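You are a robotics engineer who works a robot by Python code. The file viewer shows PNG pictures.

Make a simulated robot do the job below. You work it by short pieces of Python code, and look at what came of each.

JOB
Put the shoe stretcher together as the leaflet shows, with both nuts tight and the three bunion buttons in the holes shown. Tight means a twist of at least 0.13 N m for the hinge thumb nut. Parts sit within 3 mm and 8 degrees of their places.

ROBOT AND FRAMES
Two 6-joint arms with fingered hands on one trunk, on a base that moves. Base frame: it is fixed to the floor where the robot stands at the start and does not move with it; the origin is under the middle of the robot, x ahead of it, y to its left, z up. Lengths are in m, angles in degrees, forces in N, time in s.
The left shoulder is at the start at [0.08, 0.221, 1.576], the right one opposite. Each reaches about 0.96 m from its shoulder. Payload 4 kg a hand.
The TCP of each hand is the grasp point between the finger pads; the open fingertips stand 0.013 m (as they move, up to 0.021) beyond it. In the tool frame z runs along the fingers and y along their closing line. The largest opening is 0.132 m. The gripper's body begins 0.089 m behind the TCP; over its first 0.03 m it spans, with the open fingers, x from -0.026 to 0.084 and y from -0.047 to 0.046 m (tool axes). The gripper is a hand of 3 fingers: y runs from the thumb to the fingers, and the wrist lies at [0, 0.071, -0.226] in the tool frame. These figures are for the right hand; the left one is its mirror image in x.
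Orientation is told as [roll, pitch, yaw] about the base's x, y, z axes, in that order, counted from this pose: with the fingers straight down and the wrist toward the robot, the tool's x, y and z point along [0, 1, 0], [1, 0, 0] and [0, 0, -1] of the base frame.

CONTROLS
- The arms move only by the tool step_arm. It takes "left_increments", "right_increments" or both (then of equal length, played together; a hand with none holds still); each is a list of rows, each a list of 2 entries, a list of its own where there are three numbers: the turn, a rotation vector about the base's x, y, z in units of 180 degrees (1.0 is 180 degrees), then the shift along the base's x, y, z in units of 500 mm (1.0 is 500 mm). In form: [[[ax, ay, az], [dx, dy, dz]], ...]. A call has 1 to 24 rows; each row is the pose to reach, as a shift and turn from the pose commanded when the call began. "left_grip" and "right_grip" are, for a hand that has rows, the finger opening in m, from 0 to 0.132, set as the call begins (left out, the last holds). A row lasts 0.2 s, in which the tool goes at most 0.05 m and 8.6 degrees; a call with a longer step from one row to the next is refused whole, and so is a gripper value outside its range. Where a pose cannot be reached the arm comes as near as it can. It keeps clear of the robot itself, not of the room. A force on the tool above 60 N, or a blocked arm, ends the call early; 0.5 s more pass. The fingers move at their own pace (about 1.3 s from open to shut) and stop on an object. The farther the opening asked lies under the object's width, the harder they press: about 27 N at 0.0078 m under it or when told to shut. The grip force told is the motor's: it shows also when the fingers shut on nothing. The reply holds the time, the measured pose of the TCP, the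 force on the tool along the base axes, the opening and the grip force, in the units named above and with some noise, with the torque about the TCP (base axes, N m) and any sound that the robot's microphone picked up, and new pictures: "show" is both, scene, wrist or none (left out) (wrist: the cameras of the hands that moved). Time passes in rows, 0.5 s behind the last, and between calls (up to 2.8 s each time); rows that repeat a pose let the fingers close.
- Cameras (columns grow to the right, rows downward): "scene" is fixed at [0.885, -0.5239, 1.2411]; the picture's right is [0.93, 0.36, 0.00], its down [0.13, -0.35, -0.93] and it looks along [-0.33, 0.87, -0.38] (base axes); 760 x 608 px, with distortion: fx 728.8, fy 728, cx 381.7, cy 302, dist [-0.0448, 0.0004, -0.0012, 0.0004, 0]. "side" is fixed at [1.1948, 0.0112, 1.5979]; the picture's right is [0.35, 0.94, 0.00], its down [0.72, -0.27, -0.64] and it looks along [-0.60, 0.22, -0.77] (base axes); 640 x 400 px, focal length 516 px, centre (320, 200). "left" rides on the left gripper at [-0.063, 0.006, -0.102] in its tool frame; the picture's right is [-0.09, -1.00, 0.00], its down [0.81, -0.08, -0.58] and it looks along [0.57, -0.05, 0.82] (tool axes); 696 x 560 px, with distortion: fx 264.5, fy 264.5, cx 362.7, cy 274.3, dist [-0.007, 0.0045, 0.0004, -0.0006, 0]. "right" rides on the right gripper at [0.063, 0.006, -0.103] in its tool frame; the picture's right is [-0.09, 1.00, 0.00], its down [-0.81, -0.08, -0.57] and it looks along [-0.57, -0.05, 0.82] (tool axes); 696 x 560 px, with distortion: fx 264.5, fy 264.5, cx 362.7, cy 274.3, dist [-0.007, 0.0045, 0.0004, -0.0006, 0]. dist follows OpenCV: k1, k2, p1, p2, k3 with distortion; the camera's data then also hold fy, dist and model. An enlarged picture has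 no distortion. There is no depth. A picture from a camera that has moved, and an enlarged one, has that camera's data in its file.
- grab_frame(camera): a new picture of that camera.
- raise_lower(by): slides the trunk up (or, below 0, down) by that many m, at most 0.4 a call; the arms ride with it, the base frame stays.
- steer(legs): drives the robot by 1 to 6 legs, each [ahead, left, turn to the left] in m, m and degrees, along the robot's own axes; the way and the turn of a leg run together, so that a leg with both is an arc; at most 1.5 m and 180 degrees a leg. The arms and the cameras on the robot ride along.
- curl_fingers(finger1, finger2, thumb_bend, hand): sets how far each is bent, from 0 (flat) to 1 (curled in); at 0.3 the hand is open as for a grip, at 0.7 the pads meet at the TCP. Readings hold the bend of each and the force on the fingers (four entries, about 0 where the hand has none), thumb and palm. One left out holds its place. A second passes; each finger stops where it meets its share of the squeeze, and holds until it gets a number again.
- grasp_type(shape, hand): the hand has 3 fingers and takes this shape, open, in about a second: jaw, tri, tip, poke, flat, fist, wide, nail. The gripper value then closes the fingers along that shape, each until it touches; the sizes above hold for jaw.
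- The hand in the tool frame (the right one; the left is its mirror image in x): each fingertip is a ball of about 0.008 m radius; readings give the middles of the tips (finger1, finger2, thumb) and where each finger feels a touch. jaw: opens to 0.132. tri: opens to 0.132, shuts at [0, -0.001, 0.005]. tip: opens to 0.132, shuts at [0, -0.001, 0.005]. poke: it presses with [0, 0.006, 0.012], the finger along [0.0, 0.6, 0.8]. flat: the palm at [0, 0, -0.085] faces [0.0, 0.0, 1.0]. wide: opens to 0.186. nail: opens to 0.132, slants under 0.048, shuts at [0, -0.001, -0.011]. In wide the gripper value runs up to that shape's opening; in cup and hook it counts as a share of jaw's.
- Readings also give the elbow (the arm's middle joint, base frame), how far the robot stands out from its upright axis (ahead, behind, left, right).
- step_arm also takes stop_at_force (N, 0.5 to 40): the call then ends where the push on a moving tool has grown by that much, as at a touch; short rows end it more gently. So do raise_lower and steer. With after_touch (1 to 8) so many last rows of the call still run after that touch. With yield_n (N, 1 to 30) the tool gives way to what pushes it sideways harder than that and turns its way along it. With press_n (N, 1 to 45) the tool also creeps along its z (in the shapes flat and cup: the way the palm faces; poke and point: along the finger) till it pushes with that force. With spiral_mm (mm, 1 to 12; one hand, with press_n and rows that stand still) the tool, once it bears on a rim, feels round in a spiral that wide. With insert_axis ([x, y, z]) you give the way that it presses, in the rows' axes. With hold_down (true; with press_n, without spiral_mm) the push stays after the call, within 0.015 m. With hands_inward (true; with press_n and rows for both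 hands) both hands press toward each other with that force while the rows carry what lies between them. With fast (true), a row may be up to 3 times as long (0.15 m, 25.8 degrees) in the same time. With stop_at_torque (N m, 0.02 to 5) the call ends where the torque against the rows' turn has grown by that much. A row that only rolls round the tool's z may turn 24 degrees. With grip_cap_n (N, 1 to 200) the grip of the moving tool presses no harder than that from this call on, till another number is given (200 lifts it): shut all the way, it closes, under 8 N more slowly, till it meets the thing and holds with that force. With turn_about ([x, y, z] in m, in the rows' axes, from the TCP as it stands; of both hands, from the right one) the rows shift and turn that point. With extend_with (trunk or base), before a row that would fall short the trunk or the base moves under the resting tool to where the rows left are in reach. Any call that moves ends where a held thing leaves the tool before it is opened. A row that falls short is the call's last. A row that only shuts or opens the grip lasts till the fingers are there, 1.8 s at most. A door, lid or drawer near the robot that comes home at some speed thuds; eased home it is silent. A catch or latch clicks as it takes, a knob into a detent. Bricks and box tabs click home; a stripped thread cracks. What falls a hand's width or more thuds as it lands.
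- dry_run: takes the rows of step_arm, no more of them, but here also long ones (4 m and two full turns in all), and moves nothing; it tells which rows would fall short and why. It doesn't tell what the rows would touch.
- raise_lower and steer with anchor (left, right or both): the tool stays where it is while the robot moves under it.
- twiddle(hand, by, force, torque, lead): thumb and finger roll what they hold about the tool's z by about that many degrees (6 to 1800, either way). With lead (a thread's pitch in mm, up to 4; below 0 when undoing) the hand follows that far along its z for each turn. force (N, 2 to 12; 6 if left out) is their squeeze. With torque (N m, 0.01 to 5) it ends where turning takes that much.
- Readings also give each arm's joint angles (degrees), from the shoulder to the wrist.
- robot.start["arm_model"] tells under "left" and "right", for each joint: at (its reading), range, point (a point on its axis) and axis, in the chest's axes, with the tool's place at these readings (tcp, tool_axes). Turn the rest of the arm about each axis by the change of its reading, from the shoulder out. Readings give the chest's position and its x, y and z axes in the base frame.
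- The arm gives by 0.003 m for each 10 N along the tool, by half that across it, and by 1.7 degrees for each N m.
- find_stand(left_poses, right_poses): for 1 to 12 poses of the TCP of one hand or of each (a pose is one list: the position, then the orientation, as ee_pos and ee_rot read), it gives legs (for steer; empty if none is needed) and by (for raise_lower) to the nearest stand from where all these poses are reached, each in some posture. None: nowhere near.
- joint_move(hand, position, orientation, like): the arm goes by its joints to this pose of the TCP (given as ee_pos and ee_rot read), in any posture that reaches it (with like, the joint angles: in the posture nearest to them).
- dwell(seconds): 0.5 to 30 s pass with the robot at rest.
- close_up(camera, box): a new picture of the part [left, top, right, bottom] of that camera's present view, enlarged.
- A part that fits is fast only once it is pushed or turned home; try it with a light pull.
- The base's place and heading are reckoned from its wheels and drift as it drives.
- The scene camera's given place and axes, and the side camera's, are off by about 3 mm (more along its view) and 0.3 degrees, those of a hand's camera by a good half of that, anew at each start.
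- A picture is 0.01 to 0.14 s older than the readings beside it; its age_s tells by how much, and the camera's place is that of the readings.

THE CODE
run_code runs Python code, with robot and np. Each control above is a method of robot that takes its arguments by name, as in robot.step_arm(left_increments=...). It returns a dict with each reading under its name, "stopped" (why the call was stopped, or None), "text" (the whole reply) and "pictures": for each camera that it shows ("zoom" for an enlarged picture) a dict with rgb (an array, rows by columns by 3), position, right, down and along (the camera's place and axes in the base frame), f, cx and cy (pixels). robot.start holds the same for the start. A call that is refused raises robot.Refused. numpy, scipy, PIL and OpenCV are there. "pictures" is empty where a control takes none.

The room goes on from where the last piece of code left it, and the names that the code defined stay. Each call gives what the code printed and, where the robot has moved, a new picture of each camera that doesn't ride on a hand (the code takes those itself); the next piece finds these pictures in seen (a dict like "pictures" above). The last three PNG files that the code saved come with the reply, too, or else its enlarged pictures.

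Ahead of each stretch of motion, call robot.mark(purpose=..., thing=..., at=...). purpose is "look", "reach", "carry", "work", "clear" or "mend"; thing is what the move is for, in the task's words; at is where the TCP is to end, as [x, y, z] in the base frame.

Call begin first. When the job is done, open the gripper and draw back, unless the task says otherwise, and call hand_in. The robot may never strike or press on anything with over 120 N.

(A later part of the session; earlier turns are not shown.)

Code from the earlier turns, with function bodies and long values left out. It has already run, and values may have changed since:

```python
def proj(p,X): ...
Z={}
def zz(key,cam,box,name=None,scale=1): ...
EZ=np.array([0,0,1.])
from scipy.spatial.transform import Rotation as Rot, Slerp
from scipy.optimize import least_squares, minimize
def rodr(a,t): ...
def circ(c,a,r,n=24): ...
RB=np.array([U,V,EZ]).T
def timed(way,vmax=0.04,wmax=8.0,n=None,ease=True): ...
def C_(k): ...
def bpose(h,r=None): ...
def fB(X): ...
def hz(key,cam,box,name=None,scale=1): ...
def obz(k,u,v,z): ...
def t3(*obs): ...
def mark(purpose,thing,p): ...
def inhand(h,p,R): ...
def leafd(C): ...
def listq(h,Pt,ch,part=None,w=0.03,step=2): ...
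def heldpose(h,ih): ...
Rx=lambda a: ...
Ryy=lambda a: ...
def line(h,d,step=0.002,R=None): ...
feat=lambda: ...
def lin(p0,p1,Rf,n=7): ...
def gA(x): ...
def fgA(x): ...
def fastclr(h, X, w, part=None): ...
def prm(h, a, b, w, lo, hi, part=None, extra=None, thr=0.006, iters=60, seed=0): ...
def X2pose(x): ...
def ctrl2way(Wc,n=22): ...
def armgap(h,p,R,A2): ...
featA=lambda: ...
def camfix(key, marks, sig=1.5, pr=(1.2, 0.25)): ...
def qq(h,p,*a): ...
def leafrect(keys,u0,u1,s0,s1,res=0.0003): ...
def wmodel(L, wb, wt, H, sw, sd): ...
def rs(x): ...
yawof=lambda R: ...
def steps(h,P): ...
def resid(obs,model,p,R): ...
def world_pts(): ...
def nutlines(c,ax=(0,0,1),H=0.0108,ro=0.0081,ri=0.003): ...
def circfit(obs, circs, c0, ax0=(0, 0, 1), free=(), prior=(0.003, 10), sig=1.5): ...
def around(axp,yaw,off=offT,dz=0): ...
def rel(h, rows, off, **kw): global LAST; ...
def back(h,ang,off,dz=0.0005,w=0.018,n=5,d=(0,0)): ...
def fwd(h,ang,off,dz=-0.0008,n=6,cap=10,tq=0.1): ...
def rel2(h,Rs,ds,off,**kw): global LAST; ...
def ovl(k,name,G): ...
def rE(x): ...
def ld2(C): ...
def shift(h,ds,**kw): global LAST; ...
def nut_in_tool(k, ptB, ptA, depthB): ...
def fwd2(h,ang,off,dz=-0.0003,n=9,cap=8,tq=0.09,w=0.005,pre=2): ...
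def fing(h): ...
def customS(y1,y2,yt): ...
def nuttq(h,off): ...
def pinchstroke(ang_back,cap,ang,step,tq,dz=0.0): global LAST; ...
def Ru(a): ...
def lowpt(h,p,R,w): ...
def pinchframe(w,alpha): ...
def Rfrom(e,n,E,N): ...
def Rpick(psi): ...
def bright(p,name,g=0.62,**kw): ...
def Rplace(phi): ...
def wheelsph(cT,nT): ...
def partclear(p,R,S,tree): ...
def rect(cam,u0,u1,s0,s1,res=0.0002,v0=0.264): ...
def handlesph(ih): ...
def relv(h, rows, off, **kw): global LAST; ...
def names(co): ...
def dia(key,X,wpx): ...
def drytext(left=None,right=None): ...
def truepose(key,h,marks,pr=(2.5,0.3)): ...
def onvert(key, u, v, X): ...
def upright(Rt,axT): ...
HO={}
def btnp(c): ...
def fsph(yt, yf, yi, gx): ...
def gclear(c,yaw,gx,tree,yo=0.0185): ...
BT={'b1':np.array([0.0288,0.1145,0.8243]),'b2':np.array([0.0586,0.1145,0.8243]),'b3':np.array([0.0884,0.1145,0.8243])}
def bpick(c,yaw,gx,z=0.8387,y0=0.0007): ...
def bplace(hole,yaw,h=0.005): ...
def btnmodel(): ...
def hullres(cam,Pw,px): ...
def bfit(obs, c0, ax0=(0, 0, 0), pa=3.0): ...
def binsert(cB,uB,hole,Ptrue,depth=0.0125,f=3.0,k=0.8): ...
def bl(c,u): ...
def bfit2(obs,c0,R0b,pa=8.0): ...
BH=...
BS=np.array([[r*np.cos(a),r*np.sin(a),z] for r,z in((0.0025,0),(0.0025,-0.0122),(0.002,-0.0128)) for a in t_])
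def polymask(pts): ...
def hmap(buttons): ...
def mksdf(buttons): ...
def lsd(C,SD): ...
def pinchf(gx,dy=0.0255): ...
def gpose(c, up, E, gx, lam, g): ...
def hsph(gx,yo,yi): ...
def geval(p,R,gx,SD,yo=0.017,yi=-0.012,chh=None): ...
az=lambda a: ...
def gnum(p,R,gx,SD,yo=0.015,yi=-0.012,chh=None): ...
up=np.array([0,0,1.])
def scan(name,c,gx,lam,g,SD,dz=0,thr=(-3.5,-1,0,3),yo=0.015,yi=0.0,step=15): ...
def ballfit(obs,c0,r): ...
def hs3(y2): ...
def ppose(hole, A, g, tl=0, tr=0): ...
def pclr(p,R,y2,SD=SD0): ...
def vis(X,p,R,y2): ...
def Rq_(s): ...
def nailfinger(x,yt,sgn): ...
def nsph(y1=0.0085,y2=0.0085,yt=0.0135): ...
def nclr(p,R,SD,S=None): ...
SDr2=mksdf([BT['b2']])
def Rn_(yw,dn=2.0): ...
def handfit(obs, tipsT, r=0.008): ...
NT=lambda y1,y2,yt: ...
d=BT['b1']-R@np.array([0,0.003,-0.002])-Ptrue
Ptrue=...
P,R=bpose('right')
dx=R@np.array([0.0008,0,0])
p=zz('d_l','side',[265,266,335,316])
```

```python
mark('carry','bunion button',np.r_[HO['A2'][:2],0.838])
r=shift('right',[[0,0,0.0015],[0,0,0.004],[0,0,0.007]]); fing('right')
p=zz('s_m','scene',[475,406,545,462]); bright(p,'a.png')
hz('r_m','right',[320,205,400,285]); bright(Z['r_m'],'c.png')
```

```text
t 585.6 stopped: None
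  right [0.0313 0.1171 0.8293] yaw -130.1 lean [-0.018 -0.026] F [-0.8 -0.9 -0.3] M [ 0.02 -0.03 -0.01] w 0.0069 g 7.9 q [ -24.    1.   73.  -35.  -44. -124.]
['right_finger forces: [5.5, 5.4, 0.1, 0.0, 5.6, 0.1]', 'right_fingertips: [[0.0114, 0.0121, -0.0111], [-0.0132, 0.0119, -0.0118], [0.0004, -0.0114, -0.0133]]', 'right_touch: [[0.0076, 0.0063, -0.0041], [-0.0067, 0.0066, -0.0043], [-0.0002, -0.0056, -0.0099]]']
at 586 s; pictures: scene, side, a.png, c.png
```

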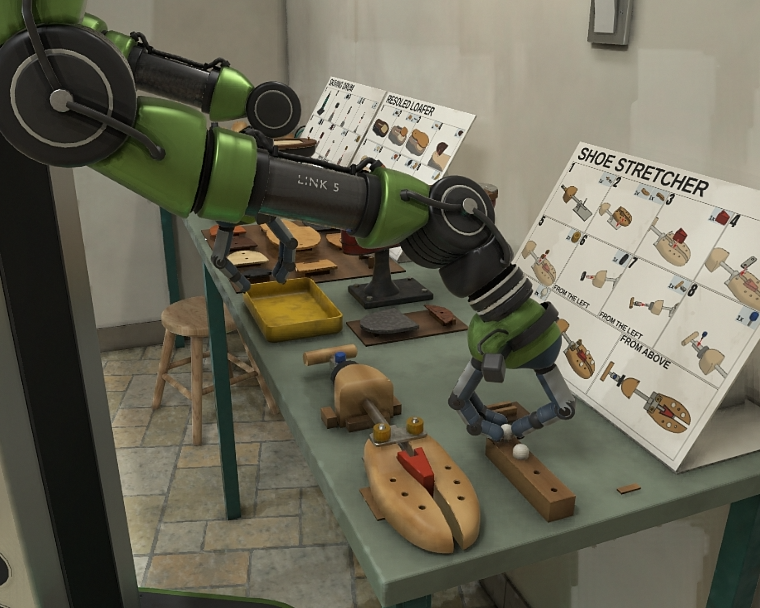

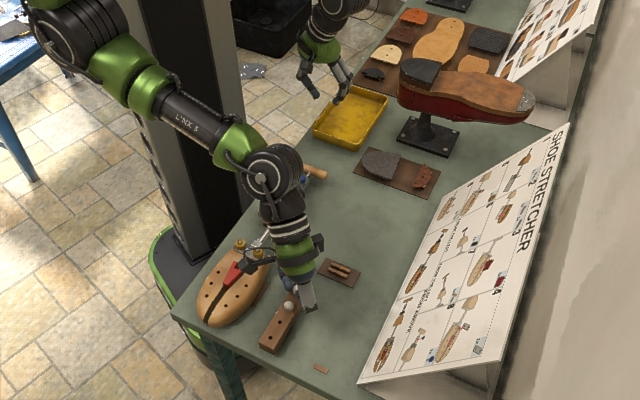

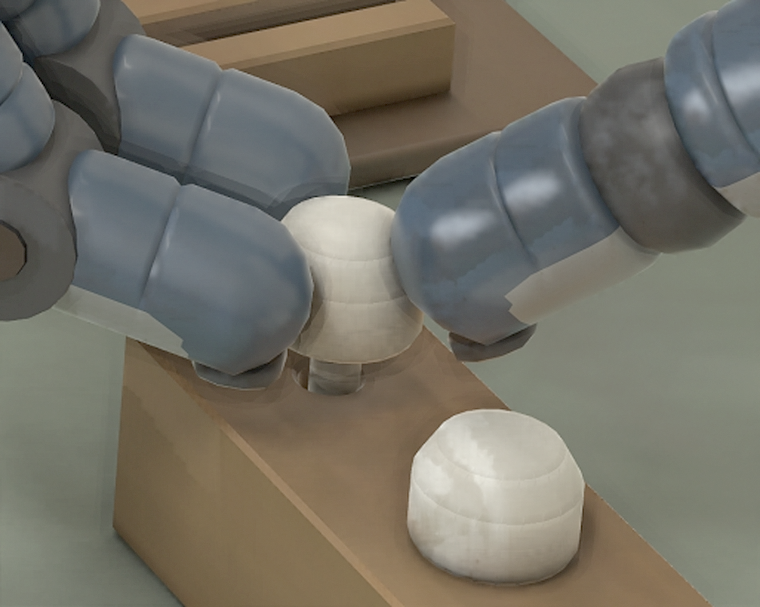

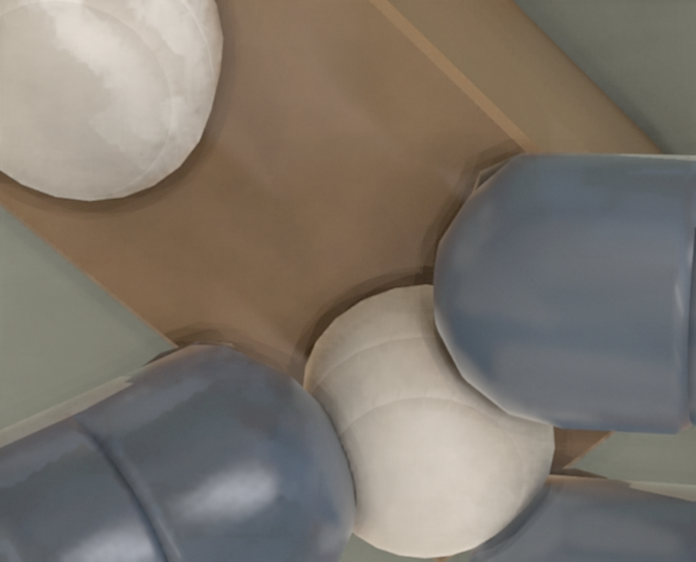

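```python
r=shift('right',[[0,0,0.003],[0,0,0.0065],[0,0,0.010]]); fing('right')
p=zz('s_n','scene',[480,406,530,446]); bright(p,'a.png')
hz('r_n','right',[335,215,395,275]); bright(Z['r_n'],'c.png')
```

```text
t 586.5 stopped: None
  right [0.0337 0.1166 0.8391] yaw -130.1 lean [-0.018 -0.026] F [0.8 0.  0.2] M [-0.02  0.03 -0.01] w 0.0065 g 8.5 q [ -24.    1.   76.  -34.  -46. -126.]
['right_finger forces: [5.5, 5.9, 0.1, 0.1, 6.3, 0.0]', 'right_fingertips: [[0.0114, 0.0121, -0.0111], [-0.0132, 0.0119, -0.0118], [0.0004, -0.0114, -0.0133]]', 'right_touch: [[0.0069, 0.0061, -0.0042], [-0.0071, 0.0076, -0.0039], [-0.0001, -0.005, -0.0092]]']
at 587 s; pictures: scene, side, a.png, c.png
```

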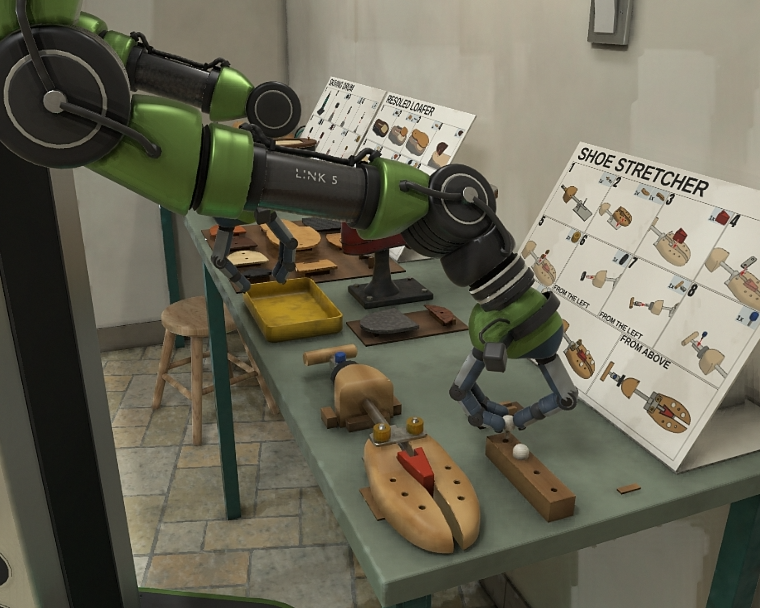

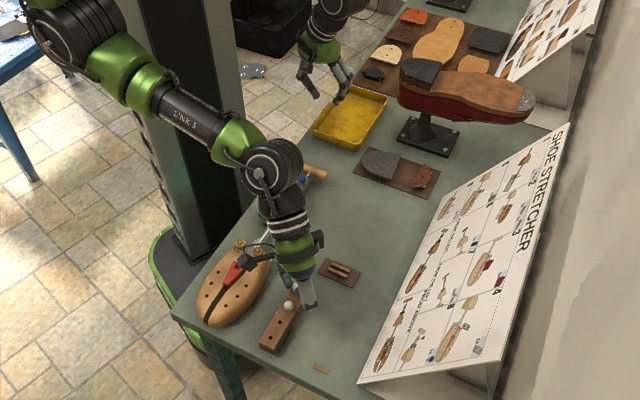

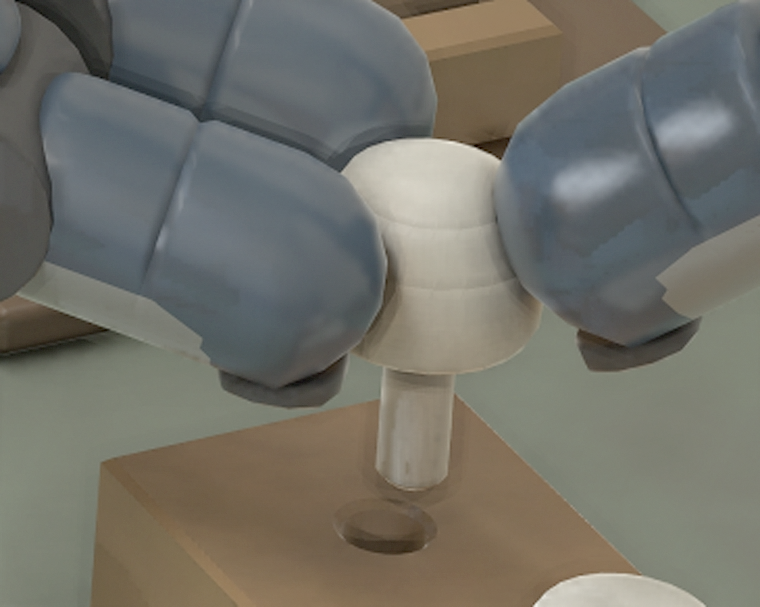

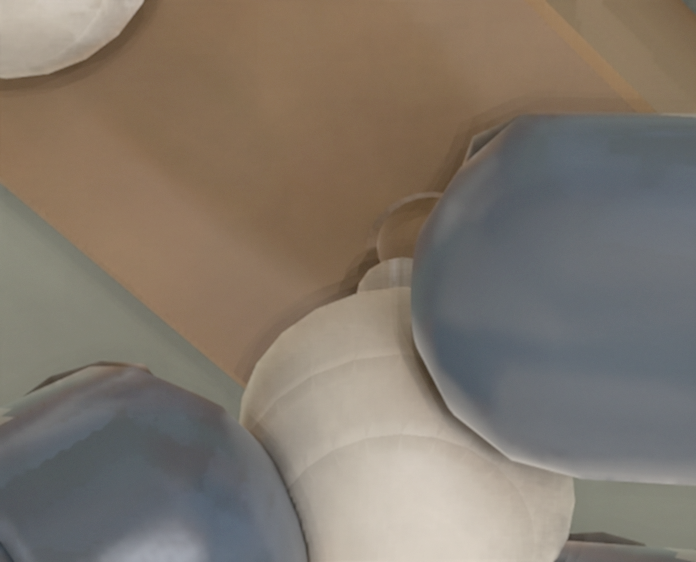

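```python
c0=BT['b1']+[0.001,0.002,0.016]
cB,uB=bfit([('s_n','head',[(345,168),(380,145),(425,138),(470,145),(500,162),(541,315),(530,343),(490,367),(440,375),(390,368),(357,353)]),
            ('s_n','stem',[(382,380),(378,430),(376,465),(390,485),(415,490),(440,482),(449,460),(452,410),(454,382)])],c0,pa=3)
print('rack hole seen at',obz('s_n',385,526,0.8243).round(4))
P,R=bpose('right'); print('axis in tool',(R.T@uB).round(3))
def carrybtn(cB,uB,hole,dyaw=0,hov=0.003,zc=0.851,k=0.8):
    # rows for relv, about the stem's tip
    P,R=bpose('right'); tip=cB-0.0128*uB; off=np.array([0,0.0025,-0.0013])-0.0128*(R.T@uB)
    a=k*np.degrees([uB[1],-uB[0],0]); Rt=rodr(up,np.radians(dyaw))@Rot.from_rotvec(np.radians(a)).as_matrix(); e=hole+[0,0,hov]; I=np.eye(3)
    sl=Slerp([0,1],Rot.from_matrix([I,Rt])); mid=lambda s,z:np.r_[(tip+(e-tip)*s)[:2],z]
    way=[(tip,I),(mid(0.06,(tip[2]+zc)/2+0.003),sl(0.1).as_matrix()),(mid(0.3,zc),sl(0.35).as_matrix()),(mid(0.88,zc),sl(0.9).as_matrix()),(mid(0.99,zc-0.006),Rt),(e,Rt)]
    Pt=timed(way,0.02,7.0); return [(np.degrees(Rot.from_matrix(Rr).as_rotvec()),p_-tip) for p_,Rr in Pt],off,[(p_-Rr@R@off,Rr@R) for p_,Rr in Pt]
rows,offB,Pt=carrybtn(cB,uB,HO['A2'])
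for p_,R_ in Pt: print((p_+R_@offB).round(4),nclr(p_,R_,SDr2,nsph(0.012,0.012,0.0115)),round(1e3*float(lsd((p_+R_@offB)[None],SDr2)[0]),1))
```

```text
base [0.0198 0.122  0.8349] up [-0.018  0.012  1.   ] tip [0.02   0.1218 0.8224] sd [1.44 0.95 1.05 0.35 0.4 ] res 2.1
rack hole seen at [0.028  0.1149 0.8243]
axis in tool [-0.025 -0.03  -0.999]
[0.0212 0.1191 0.8301] 18.3 5.6
[0.0249 0.1103 0.8416] 24.0 17.1
[0.0318 0.094  0.8486] 24.0 24.8
[0.0392 0.0767 0.851 ] 23.3 35.2
[0.0466 0.0591 0.851 ] 16.8 24.3
[0.0541 0.0416 0.851 ] 14.2 19.5
[0.0615 0.024  0.851 ] 19.8 15.4
[0.0689 0.0065 0.851 ] 22.3 9.5
[ 0.0764 -0.011   0.8503] 22.1 12.9
[ 0.0811 -0.0222  0.8428] 19.0 11.3
[ 0.0815 -0.023   0.8343] 14.1 2.8
at 587 s; pictures: none, as the robot has not moved
```

```python
def bfit3(obs,c0,sg=(4,4,0.3),pa=3.0,u0=None):
    cams={o[0]:C_(o[0]) for o in obs}; O_=fB(np.zeros(3)); R0b=np.eye(3) if u0 is None else Rot.from_rotvec([-u0[1],u0[0],0]).as_matrix()
    def un(x): return c0+x[:3]*1e-3,Rot.from_rotvec(np.radians([x[3],x[4],0])).as_matrix()@R0b
    def res(x):
        c,Rr=un(x); r=[]
        for k,n,px in obs:
            M_=(BH if n=='head' else BS)*np.array([1+x[5]/100,1+x[5]/100,1])
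            r+=list(np.array(hullres(cams[k],O_+(c+M_@Rr.T)@RB.T,px))/1.5)
        return np.r_[r,x[:3]/np.array(sg),x[3:5]/pa,x[5]/3]
    def jac(x): return np.array([(res(x+e*0.1)-res(x-e*0.1))/0.2 for e in np.eye(6)]).T
    s=least_squares(res,np.zeros(6),jac=jac); c,Rr=un(s.x); J=jac(s.x)
    print('base',c.round(4),'up',Rr[:,2].round(3),'tip',(c-0.0128*Rr[:,2]).round(4),'scale %.1f'%s.x[5],'sd',np.sqrt(np.diag(np.linalg.inv(J.T@J))).round(2),'res',np.abs(s.fun[:-6]).max().round(1))
    return c,Rr[:,2]
cB,uB=bfit3([('s_n','head',[(345,168),(380,145),(425,138),(470,145),(500,162),(541,315),(530,343),(490,367),(440,375),(390,368),(357,353)]),
            ('s_n','stem',[(382,380),(378,430),(376,465),(390,485),(415,490),(440,482),(449,460),(452,410),(454,382)])],np.array([0.0295,0.116,0.8412]),sg=(3,3,0.2),pa=1.5)
rows,offB,Pt=carrybtn(cB,uB,HO['A2'],hov=0.004); print(rows[-1],len(rows))
if np.linalg.norm(cB-[0.0295,0.116,0.8412])<0.003:
    r=relv('right',rows,offB); fing('right')
    p=zz('s_o','scene',[382,472,432,512]); bright(p,'a.png')
    p=zz('d_o','side',[192,272,240,302]); bright(p,'b.png')
    hz('r_o','right',[335,215,395,275]); bright(Z['r_o'],'c.png')
```

```text
base [0.0286 0.1162 0.8412] up [0.003 0.002 1.   ] tip [0.0285 0.1162 0.8284] scale -4.2 sd [0.28 0.19 0.2  0.33 0.37 0.6 ] res 1.7
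(array([ 0.1006, -0.1399,  0.    ]), array([ 0.0529, -0.1392,  0.0069])) 10
t 589.1 stopped: None
  right [ 0.0833 -0.0235  0.8457] yaw -130.1 lean [-0.022 -0.023] F [ 0.1  0.1 -0.3] M [ 0.02 -0.04 -0.02] w 0.0065 g 8.4 q [ -10.  -19.   95.  -24.  -39. -143.]
['right_finger forces: [5.4, 6.2, 0.0, 0.0, 6.5, 0.1]', 'right_fingertips: [[0.0111, 0.0106, -0.011], [-0.0132, 0.0119, -0.0118], [0.0, -0.0108, -0.012]]', 'right_touch: [[0.0072, 0.0053, -0.0032], [-0.0074, 0.0062, -0.0039], [-0.0002, -0.0049, -0.0092]]']
at 589 s; pictures: scene, side, a.png, b.png, c.png
```

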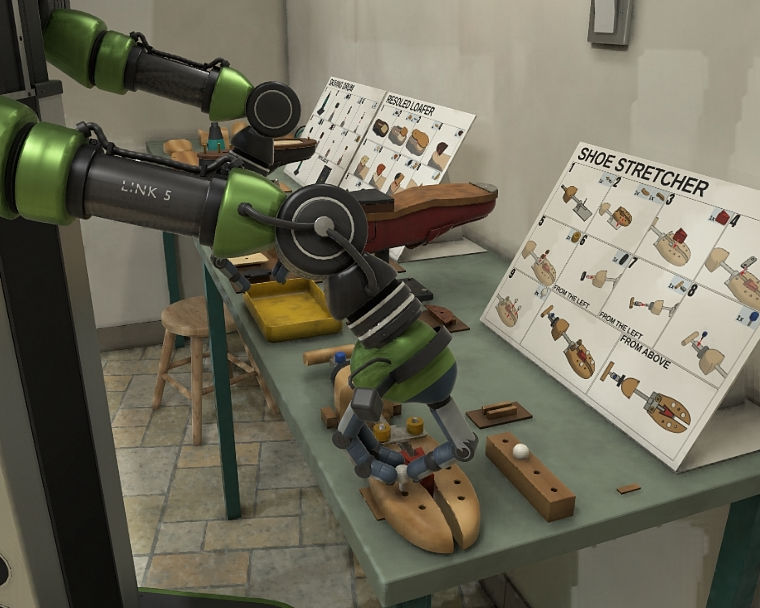

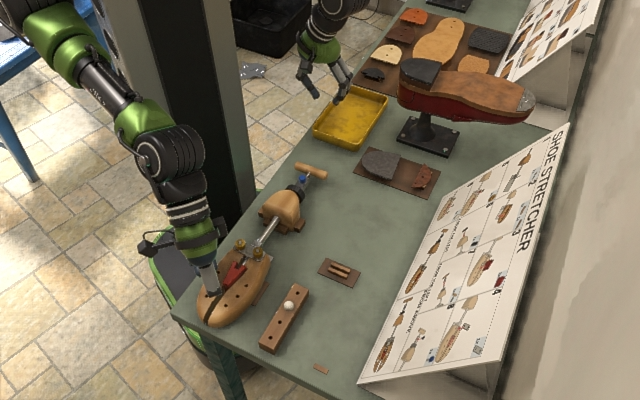

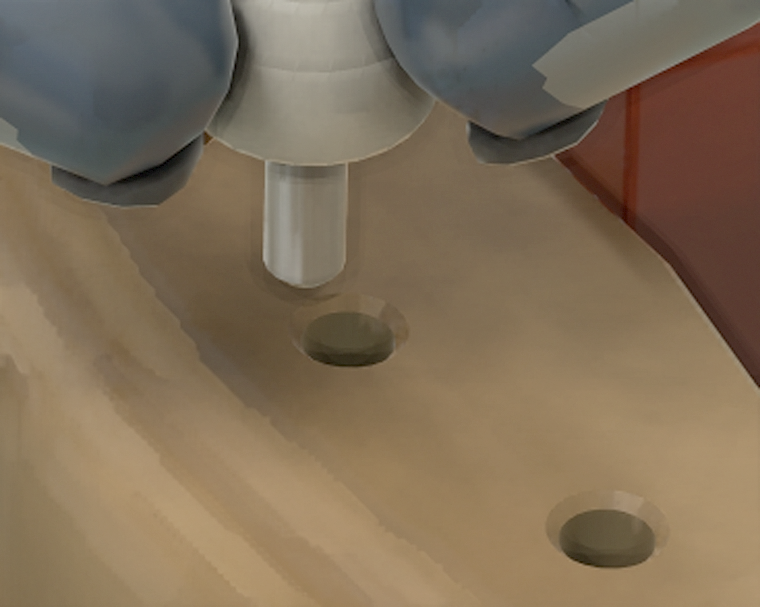

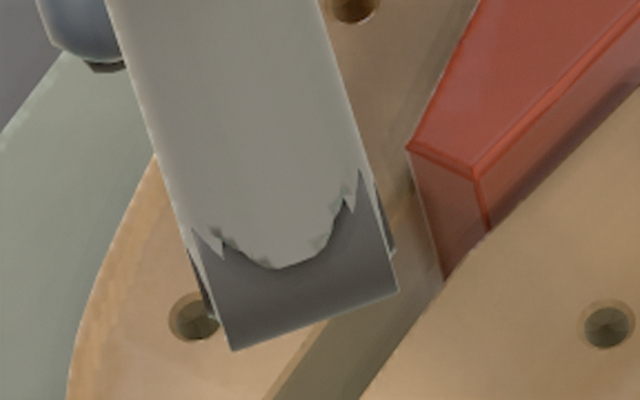

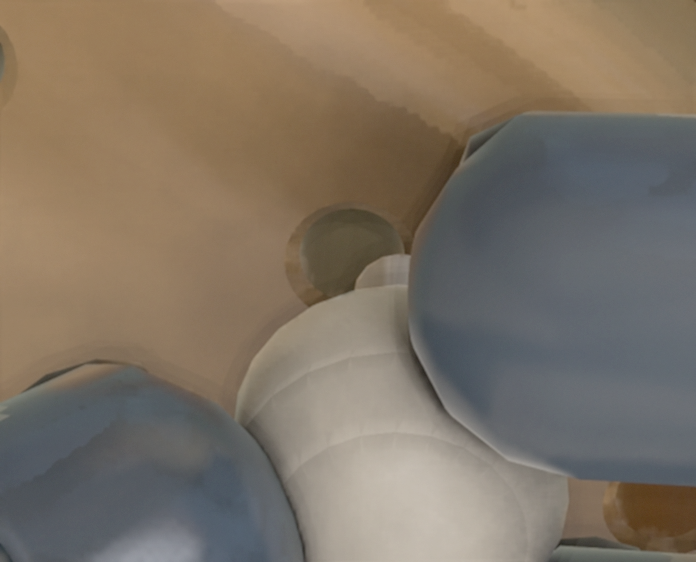

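```python
def tipoff(ks,hs_,ts_,kr,hr_,tr_,z=0.8313):
    hole=obz(ks,*hs_,z); camfix(kr,[(hole,*hr_)],sig=0.5,pr=(2.5,0.2)); tip,e=t3((ks,*ts_),(kr,*tr_)); print('hole',hole.round(4),'tip',tip.round(4),'tip-hole mm',((tip-hole)*1e3).round(2),e); return hole,tip
hole,tip=tipoff('s_o',(350,330),(304.5,266),'r_o',(348,257.5),(401,291))
for k,nm in(('s_o','a.png'),('r_o','c.png')):
    c=C_(k); bright(c,nm,lines=[circ(fB(hole),EZ,0.00355),circ(fB(tip),EZ,0.0022),circ(fB(tip+[0,0,0.0128]),EZ,0.0078),circ(fB(tip+[0,0,0.0198]),EZ,0.0079)])
```

```text
shot [ 2.76  1.27  0.13 -0.02  0.04  0.01] res 0.0
hole [ 0.0816 -0.0226  0.8313] tip [ 0.0796 -0.0248  0.8352] tip-hole mm [-2.05 -2.19  3.87] [0.0, 0.0]
at 589 s; pictures: a.png, c.png
```

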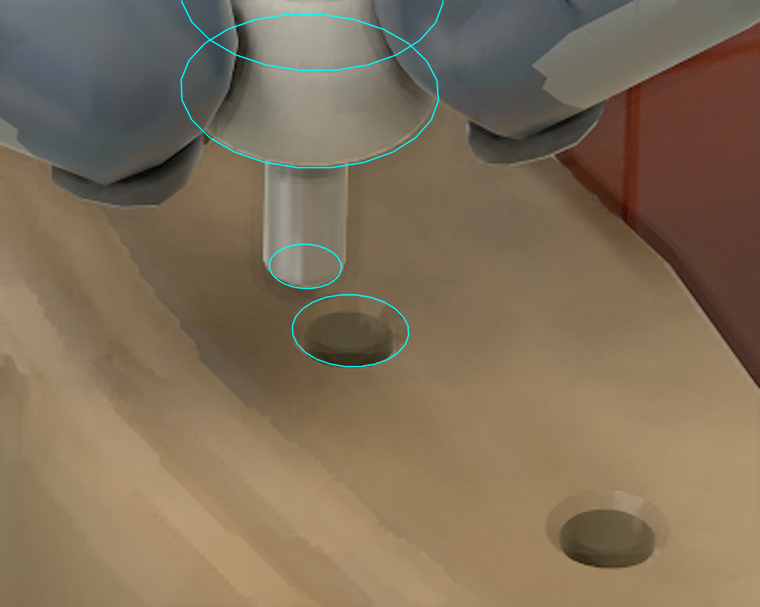

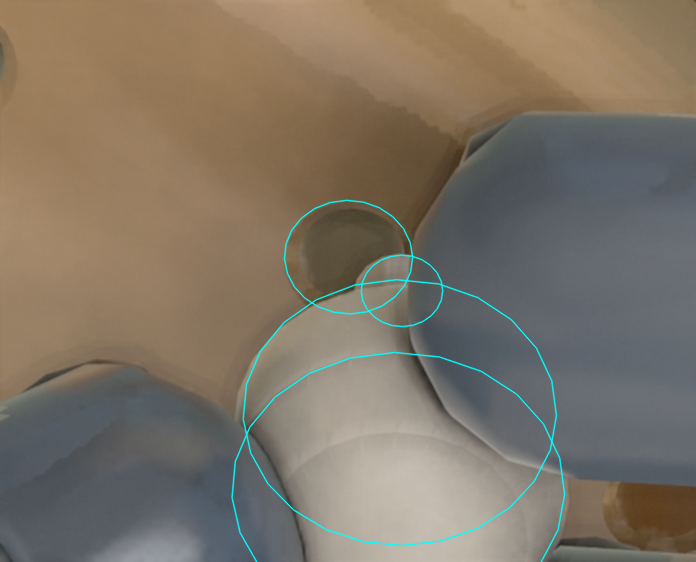

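```python
d=hole-tip+[0,0,0.0011]
r=shift('right',[d*[0.7,0.7,0.4],d]); fing('right')
p=zz('s_p','scene',[382,472,432,512]); bright(p,'a.png')
hz('r_p','right',[335,215,395,275]); bright(Z['r_p'],'c.png')
```

```text
t 589.9 stopped: None
  right [ 0.0862 -0.022   0.8441] yaw -130.1 lean [-0.022 -0.02 ] F [ 0.1 -0.5 -0.9] M [-0.03  0.03  0.01] w 0.0065 g 8.5 q [ -10.  -18.   94.  -24.  -38. -144.]
['right_finger forces: [5.4, 6.2, 0.0, 0.0, 6.6, 0.0]', 'right_fingertips: [[0.0111, 0.0106, -0.011], [-0.0132, 0.0119, -0.0118], [0.0, -0.0108, -0.012]]', 'right_touch: [[0.0073, 0.0063, -0.0039], [-0.0065, 0.0062, -0.0037], [0.0007, -0.0044, -0.0091]]']
at 590 s; pictures: scene, side, a.png, c.png
```

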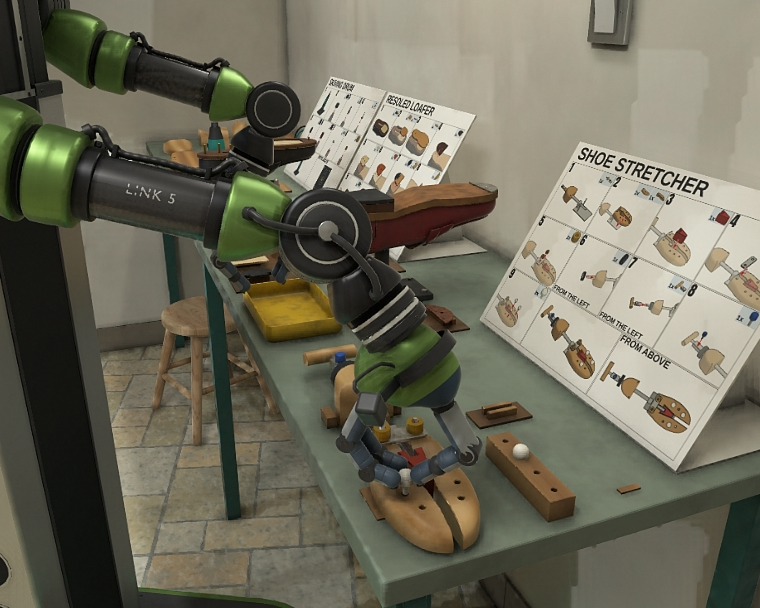

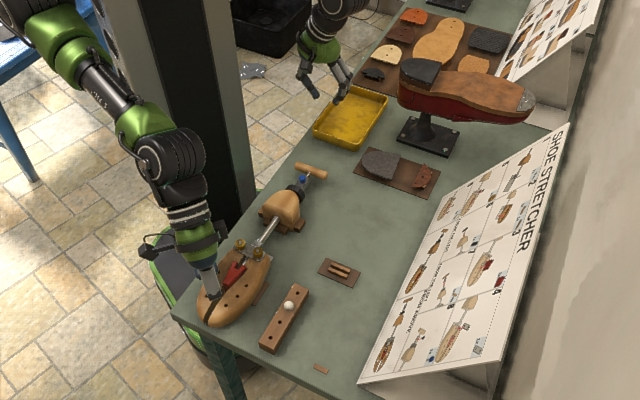

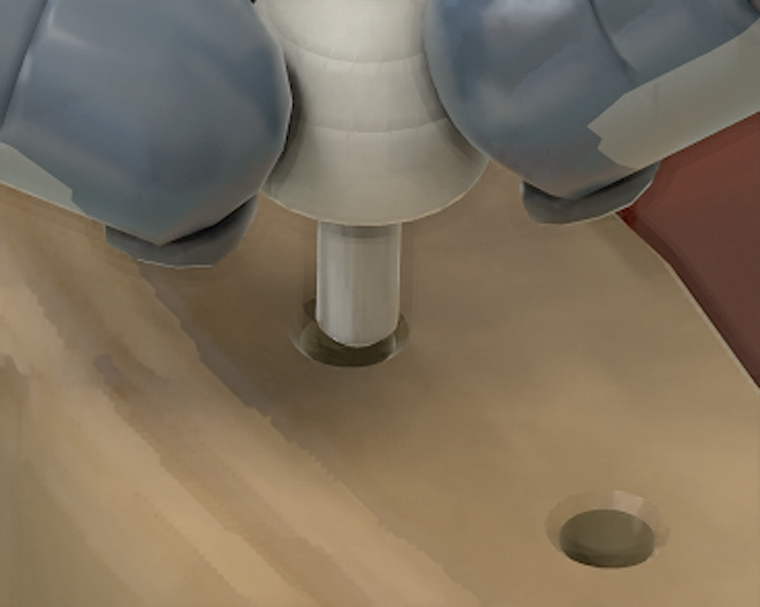

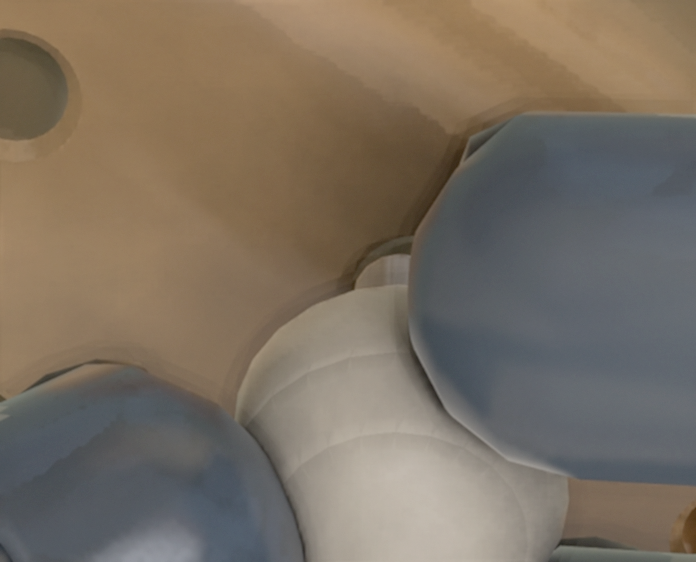

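```python
hole,tip=tipoff('s_p',(350,330),(357.5,325),'r_p',(410,289),(401,291))
d=hole-tip; h=-d[2]; d[2]=0; d=np.clip(d,-0.0006,0.0006)
r=shift('right',[d+[0,0,-z] for z in(0.0003,0.0012,0.0026,0.0045,0.0065,0.0085)],stop_at_force=2.0); fing('right')
p=zz('s_q','scene',[382,472,432,512]); bright(p,'a.png')
hz('r_q','right',[335,215,395,275]); bright(Z['r_q'],'c.png')
```

```text
shot [ 1.43  1.42  0.1  -0.02  0.02  0.  ] res 0.0
hole [ 0.0816 -0.0226  0.8313] tip [ 0.0821 -0.0224  0.8319] tip-hole mm [0.51 0.22 0.65] [0.0, 0.0]
t 591.3 stopped: stopped in row 5 (right hand): the force on the tool changed by as much as was asked; the commanded pose now lies on the row's line, as far along as the tool got
  right [ 0.0857 -0.0208  0.8427] yaw -130.1 lean [-0.02  -0.022] F [-2.4 -1.3  0.9] M [-0.03  0.01  0.02] w 0.0048 g 8.1 q [ -10.  -18.   94.  -24.  -38. -144.]
  > stopped in row 5 (right hand): the force on the tool changed by as much as was asked; the commanded pose now lies on the row's line, as far along as the tool got
['right_finger forces: [4.9, 6.5, 0.1, 0.1, 4.2, 0.0]', 'right_fingertips: [[0.0111, 0.0106, -0.011], [-0.0122, 0.0118, -0.0115], [-0.0002, -0.009, -0.0133]]', 'right_touch: [[0.0074, 0.005, -0.0038], [-0.0072, 0.0062, -0.0043], [-0.0004, -0.005, -0.0115]]']
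at 591 s; pictures: scene, side, a.png, c.png
```

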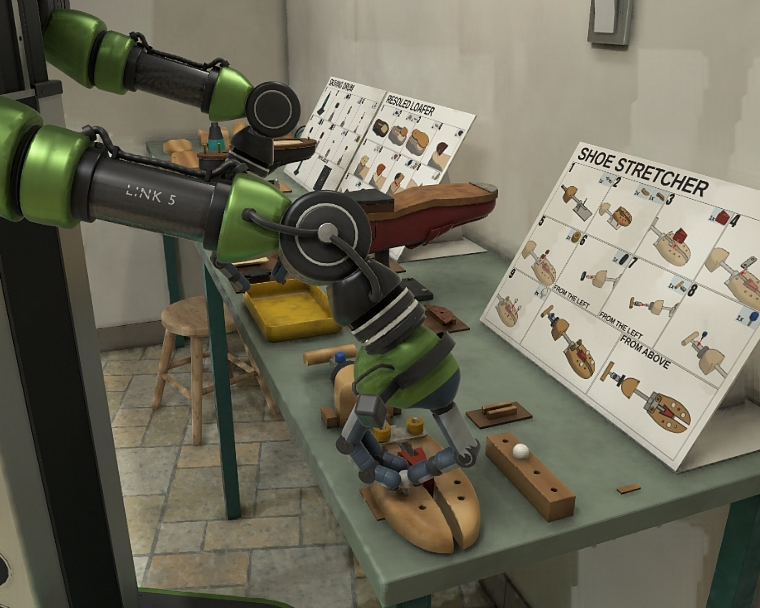

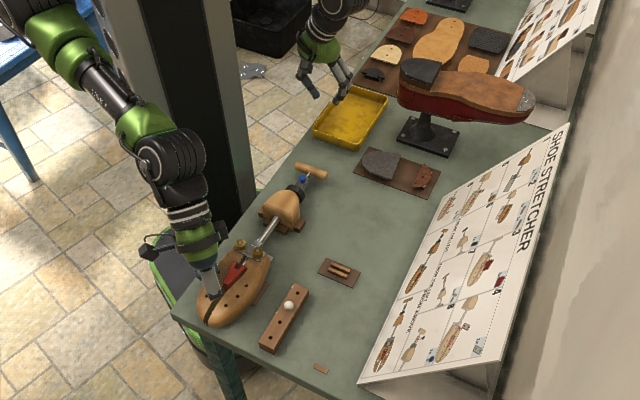

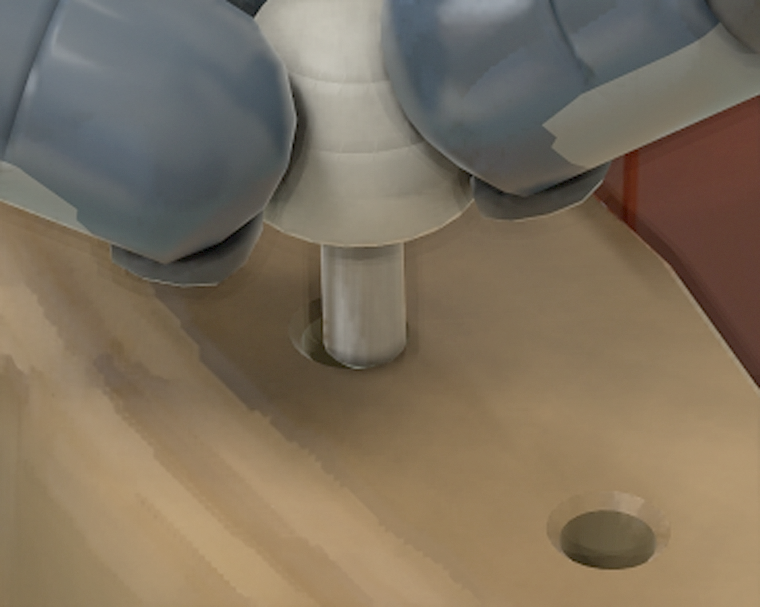

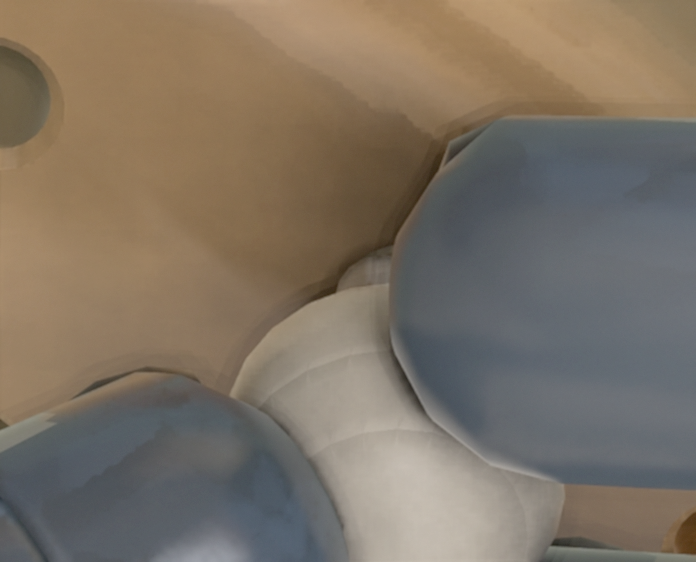

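```python
r=shift('right',[[-0.0007,-0.0004,0],[-0.0012,-0.0007,0]]); fing('right'); print(r.get('right_mean force'))
p=zz('s_r','scene',[382,472,432,512]); bright(p,'a.png')
hz('r_r','right',[335,215,395,275]); bright(Z['r_r'],'c.png')
```

```text
t 591.8 stopped: None
  right [ 0.0846 -0.0223  0.842 ] yaw -130.1 lean [-0.022 -0.023] F [-0.7  0.4  1.6] M [-0.02 -0.01  0.02] w 0.0043 g 7.9 q [ -10.  -19.   94.  -24.  -38. -143.]
['right_finger forces: [5.5, 7.2, 0.0, 0.0, 5.5, 0.0]', 'right_fingertips: [[0.0117, 0.0097, -0.0103], [-0.0122, 0.0118, -0.0115], [-0.0002, -0.009, -0.0133]]', 'right_touch: [[0.0072, 0.0058, -0.0037], [-0.0074, 0.006, -0.0038], [0.0003, -0.0051, -0.0095]]']
None
at 592 s; pictures: scene, side, a.png, c.png
```

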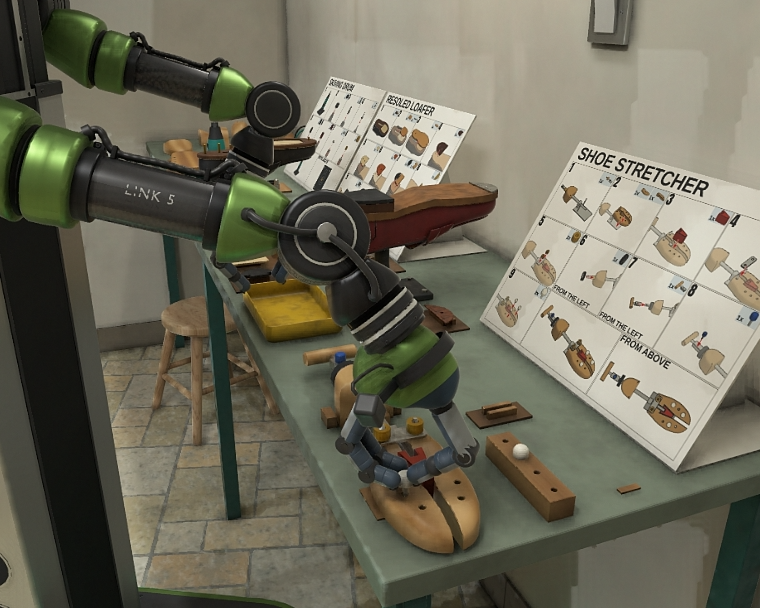

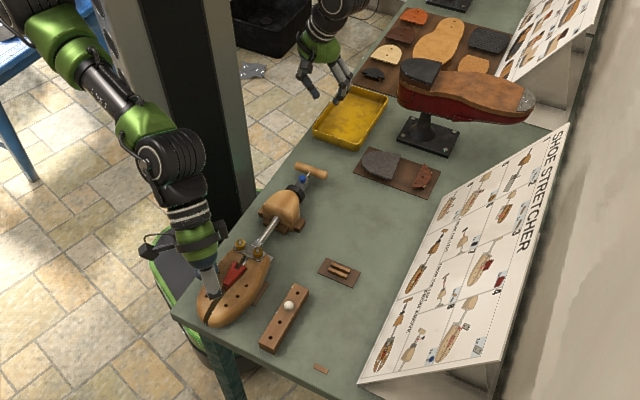

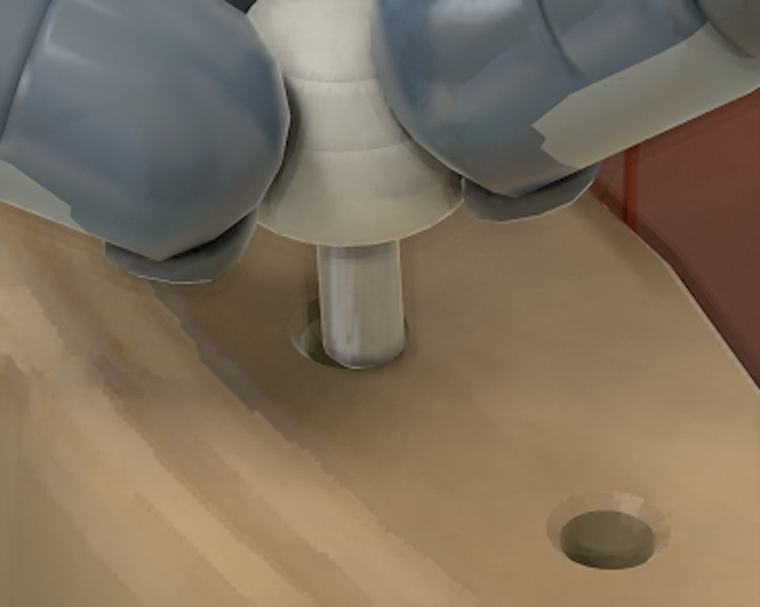

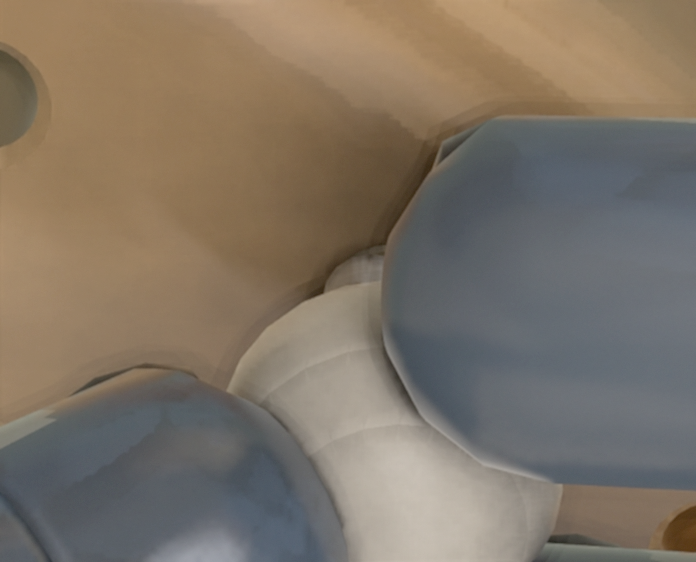

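```python
mark('mend','bunion button',np.r_[HO['A2'][:2],0.838])
r=shift('right',[[0,0,0.001],[0,0,0.0018]]); fing('right')
p=zz('s_s','scene',[386,472,426,504]); bright(p,'a.png')
hz('r_s','right',[325,225,395,285]); bright(Z['r_s'],'c.png')
```

```text
t 592.5 stopped: None
  right [ 0.0846 -0.0218  0.8436] yaw -130.1 lean [-0.022 -0.023] F [ 0.3  0.2 -0.3] M [0.01 0.01 0.01] w 0.0037 g 8.1 q [ -10.  -19.   94.  -24.  -38. -143.]
['right_finger forces: [3.2, 4.9, 0.0, 0.1, 5.1, 0.0]', 'right_fingertips: [[0.0117, 0.0089, -0.012], [-0.0115, 0.01, -0.0105], [-0.0002, -0.009, -0.0133]]', 'right_touch: [[0.0081, 0.0041, -0.0045], [-0.0065, 0.0046, -0.0038], [-0.001, -0.006, -0.0043]]']
at 593 s; pictures: scene, side, a.png, c.png
```

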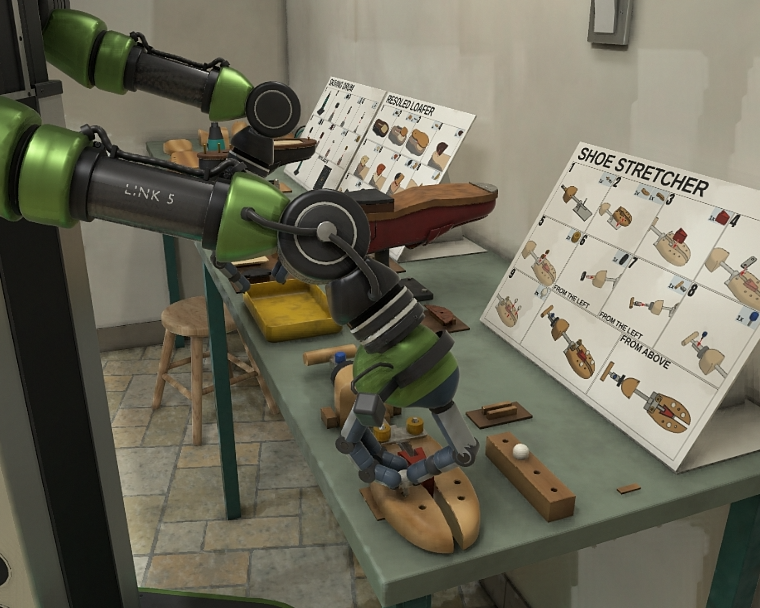

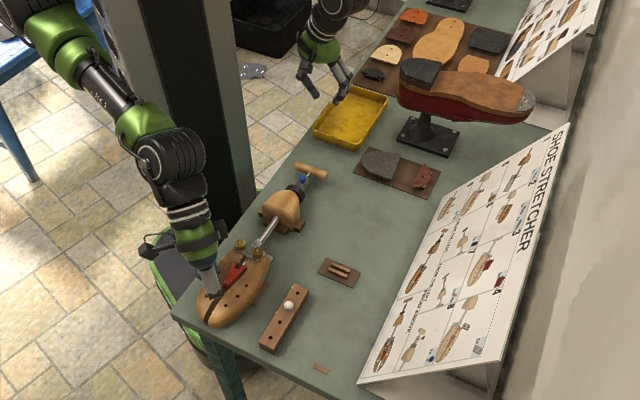

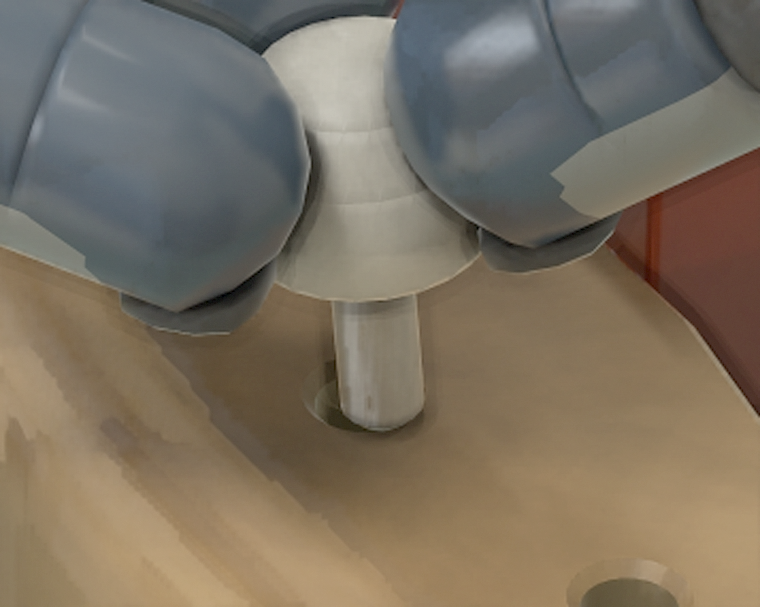

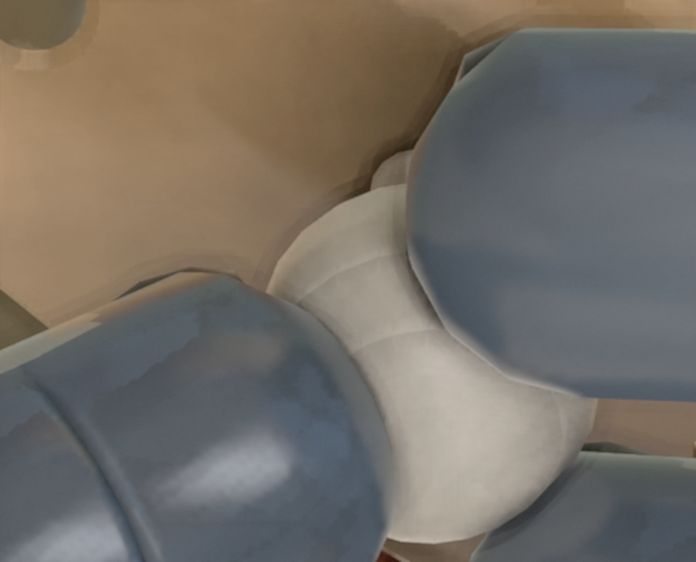

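```python
hole=obz('s_r',350,331,0.8313); h3=obz('s_r',608,530,0.8313); print(hole.round(4),h3.round(4),proj(C_('s_s'),fB(hole)))
hz('r_s2','right',[305,205,395,285]); bright(Z['r_s2'],'b.png')
cB,uB=bfit3([('s_s','head',[(265,52),(300,25),(345,16),(392,17),(480,235),(470,262),(430,288),(370,301),(320,298),(278,285)]),
            ('s_s','stem',[(333,310),(337,360),(341,402),(355,423),(378,431),(405,425),(424,403),(421,350),(417,302)])],hole+[0.0005,0.0003,0.0133],sg=(2,2,0.5),pa=8)
c=C_('s_s'); bright(c,'a.png',lines=[circ(fB(hole),EZ,0.00355),circ(fB(cB-0.0128*uB),RB@uB,0.0022),circ(fB(cB),RB@uB,0.0078),circ(fB(cB+0.007*uB),RB@uB,0.0079),circ(fB(cB+0.0102*uB),RB@uB,0.0065)])
```

```text
[ 0.0817 -0.0226  0.8313] [ 0.1047 -0.0159  0.8313] [364.4602 394.2877]
base [ 0.0833 -0.0236  0.8445] up [-0.069 -0.089  0.994] tip [ 0.0842 -0.0224  0.8318] scale -4.9 sd [0.59 0.27 0.47 0.29 0.35 0.6 ] res 5.0
at 593 s; pictures: b.png, a.png
```

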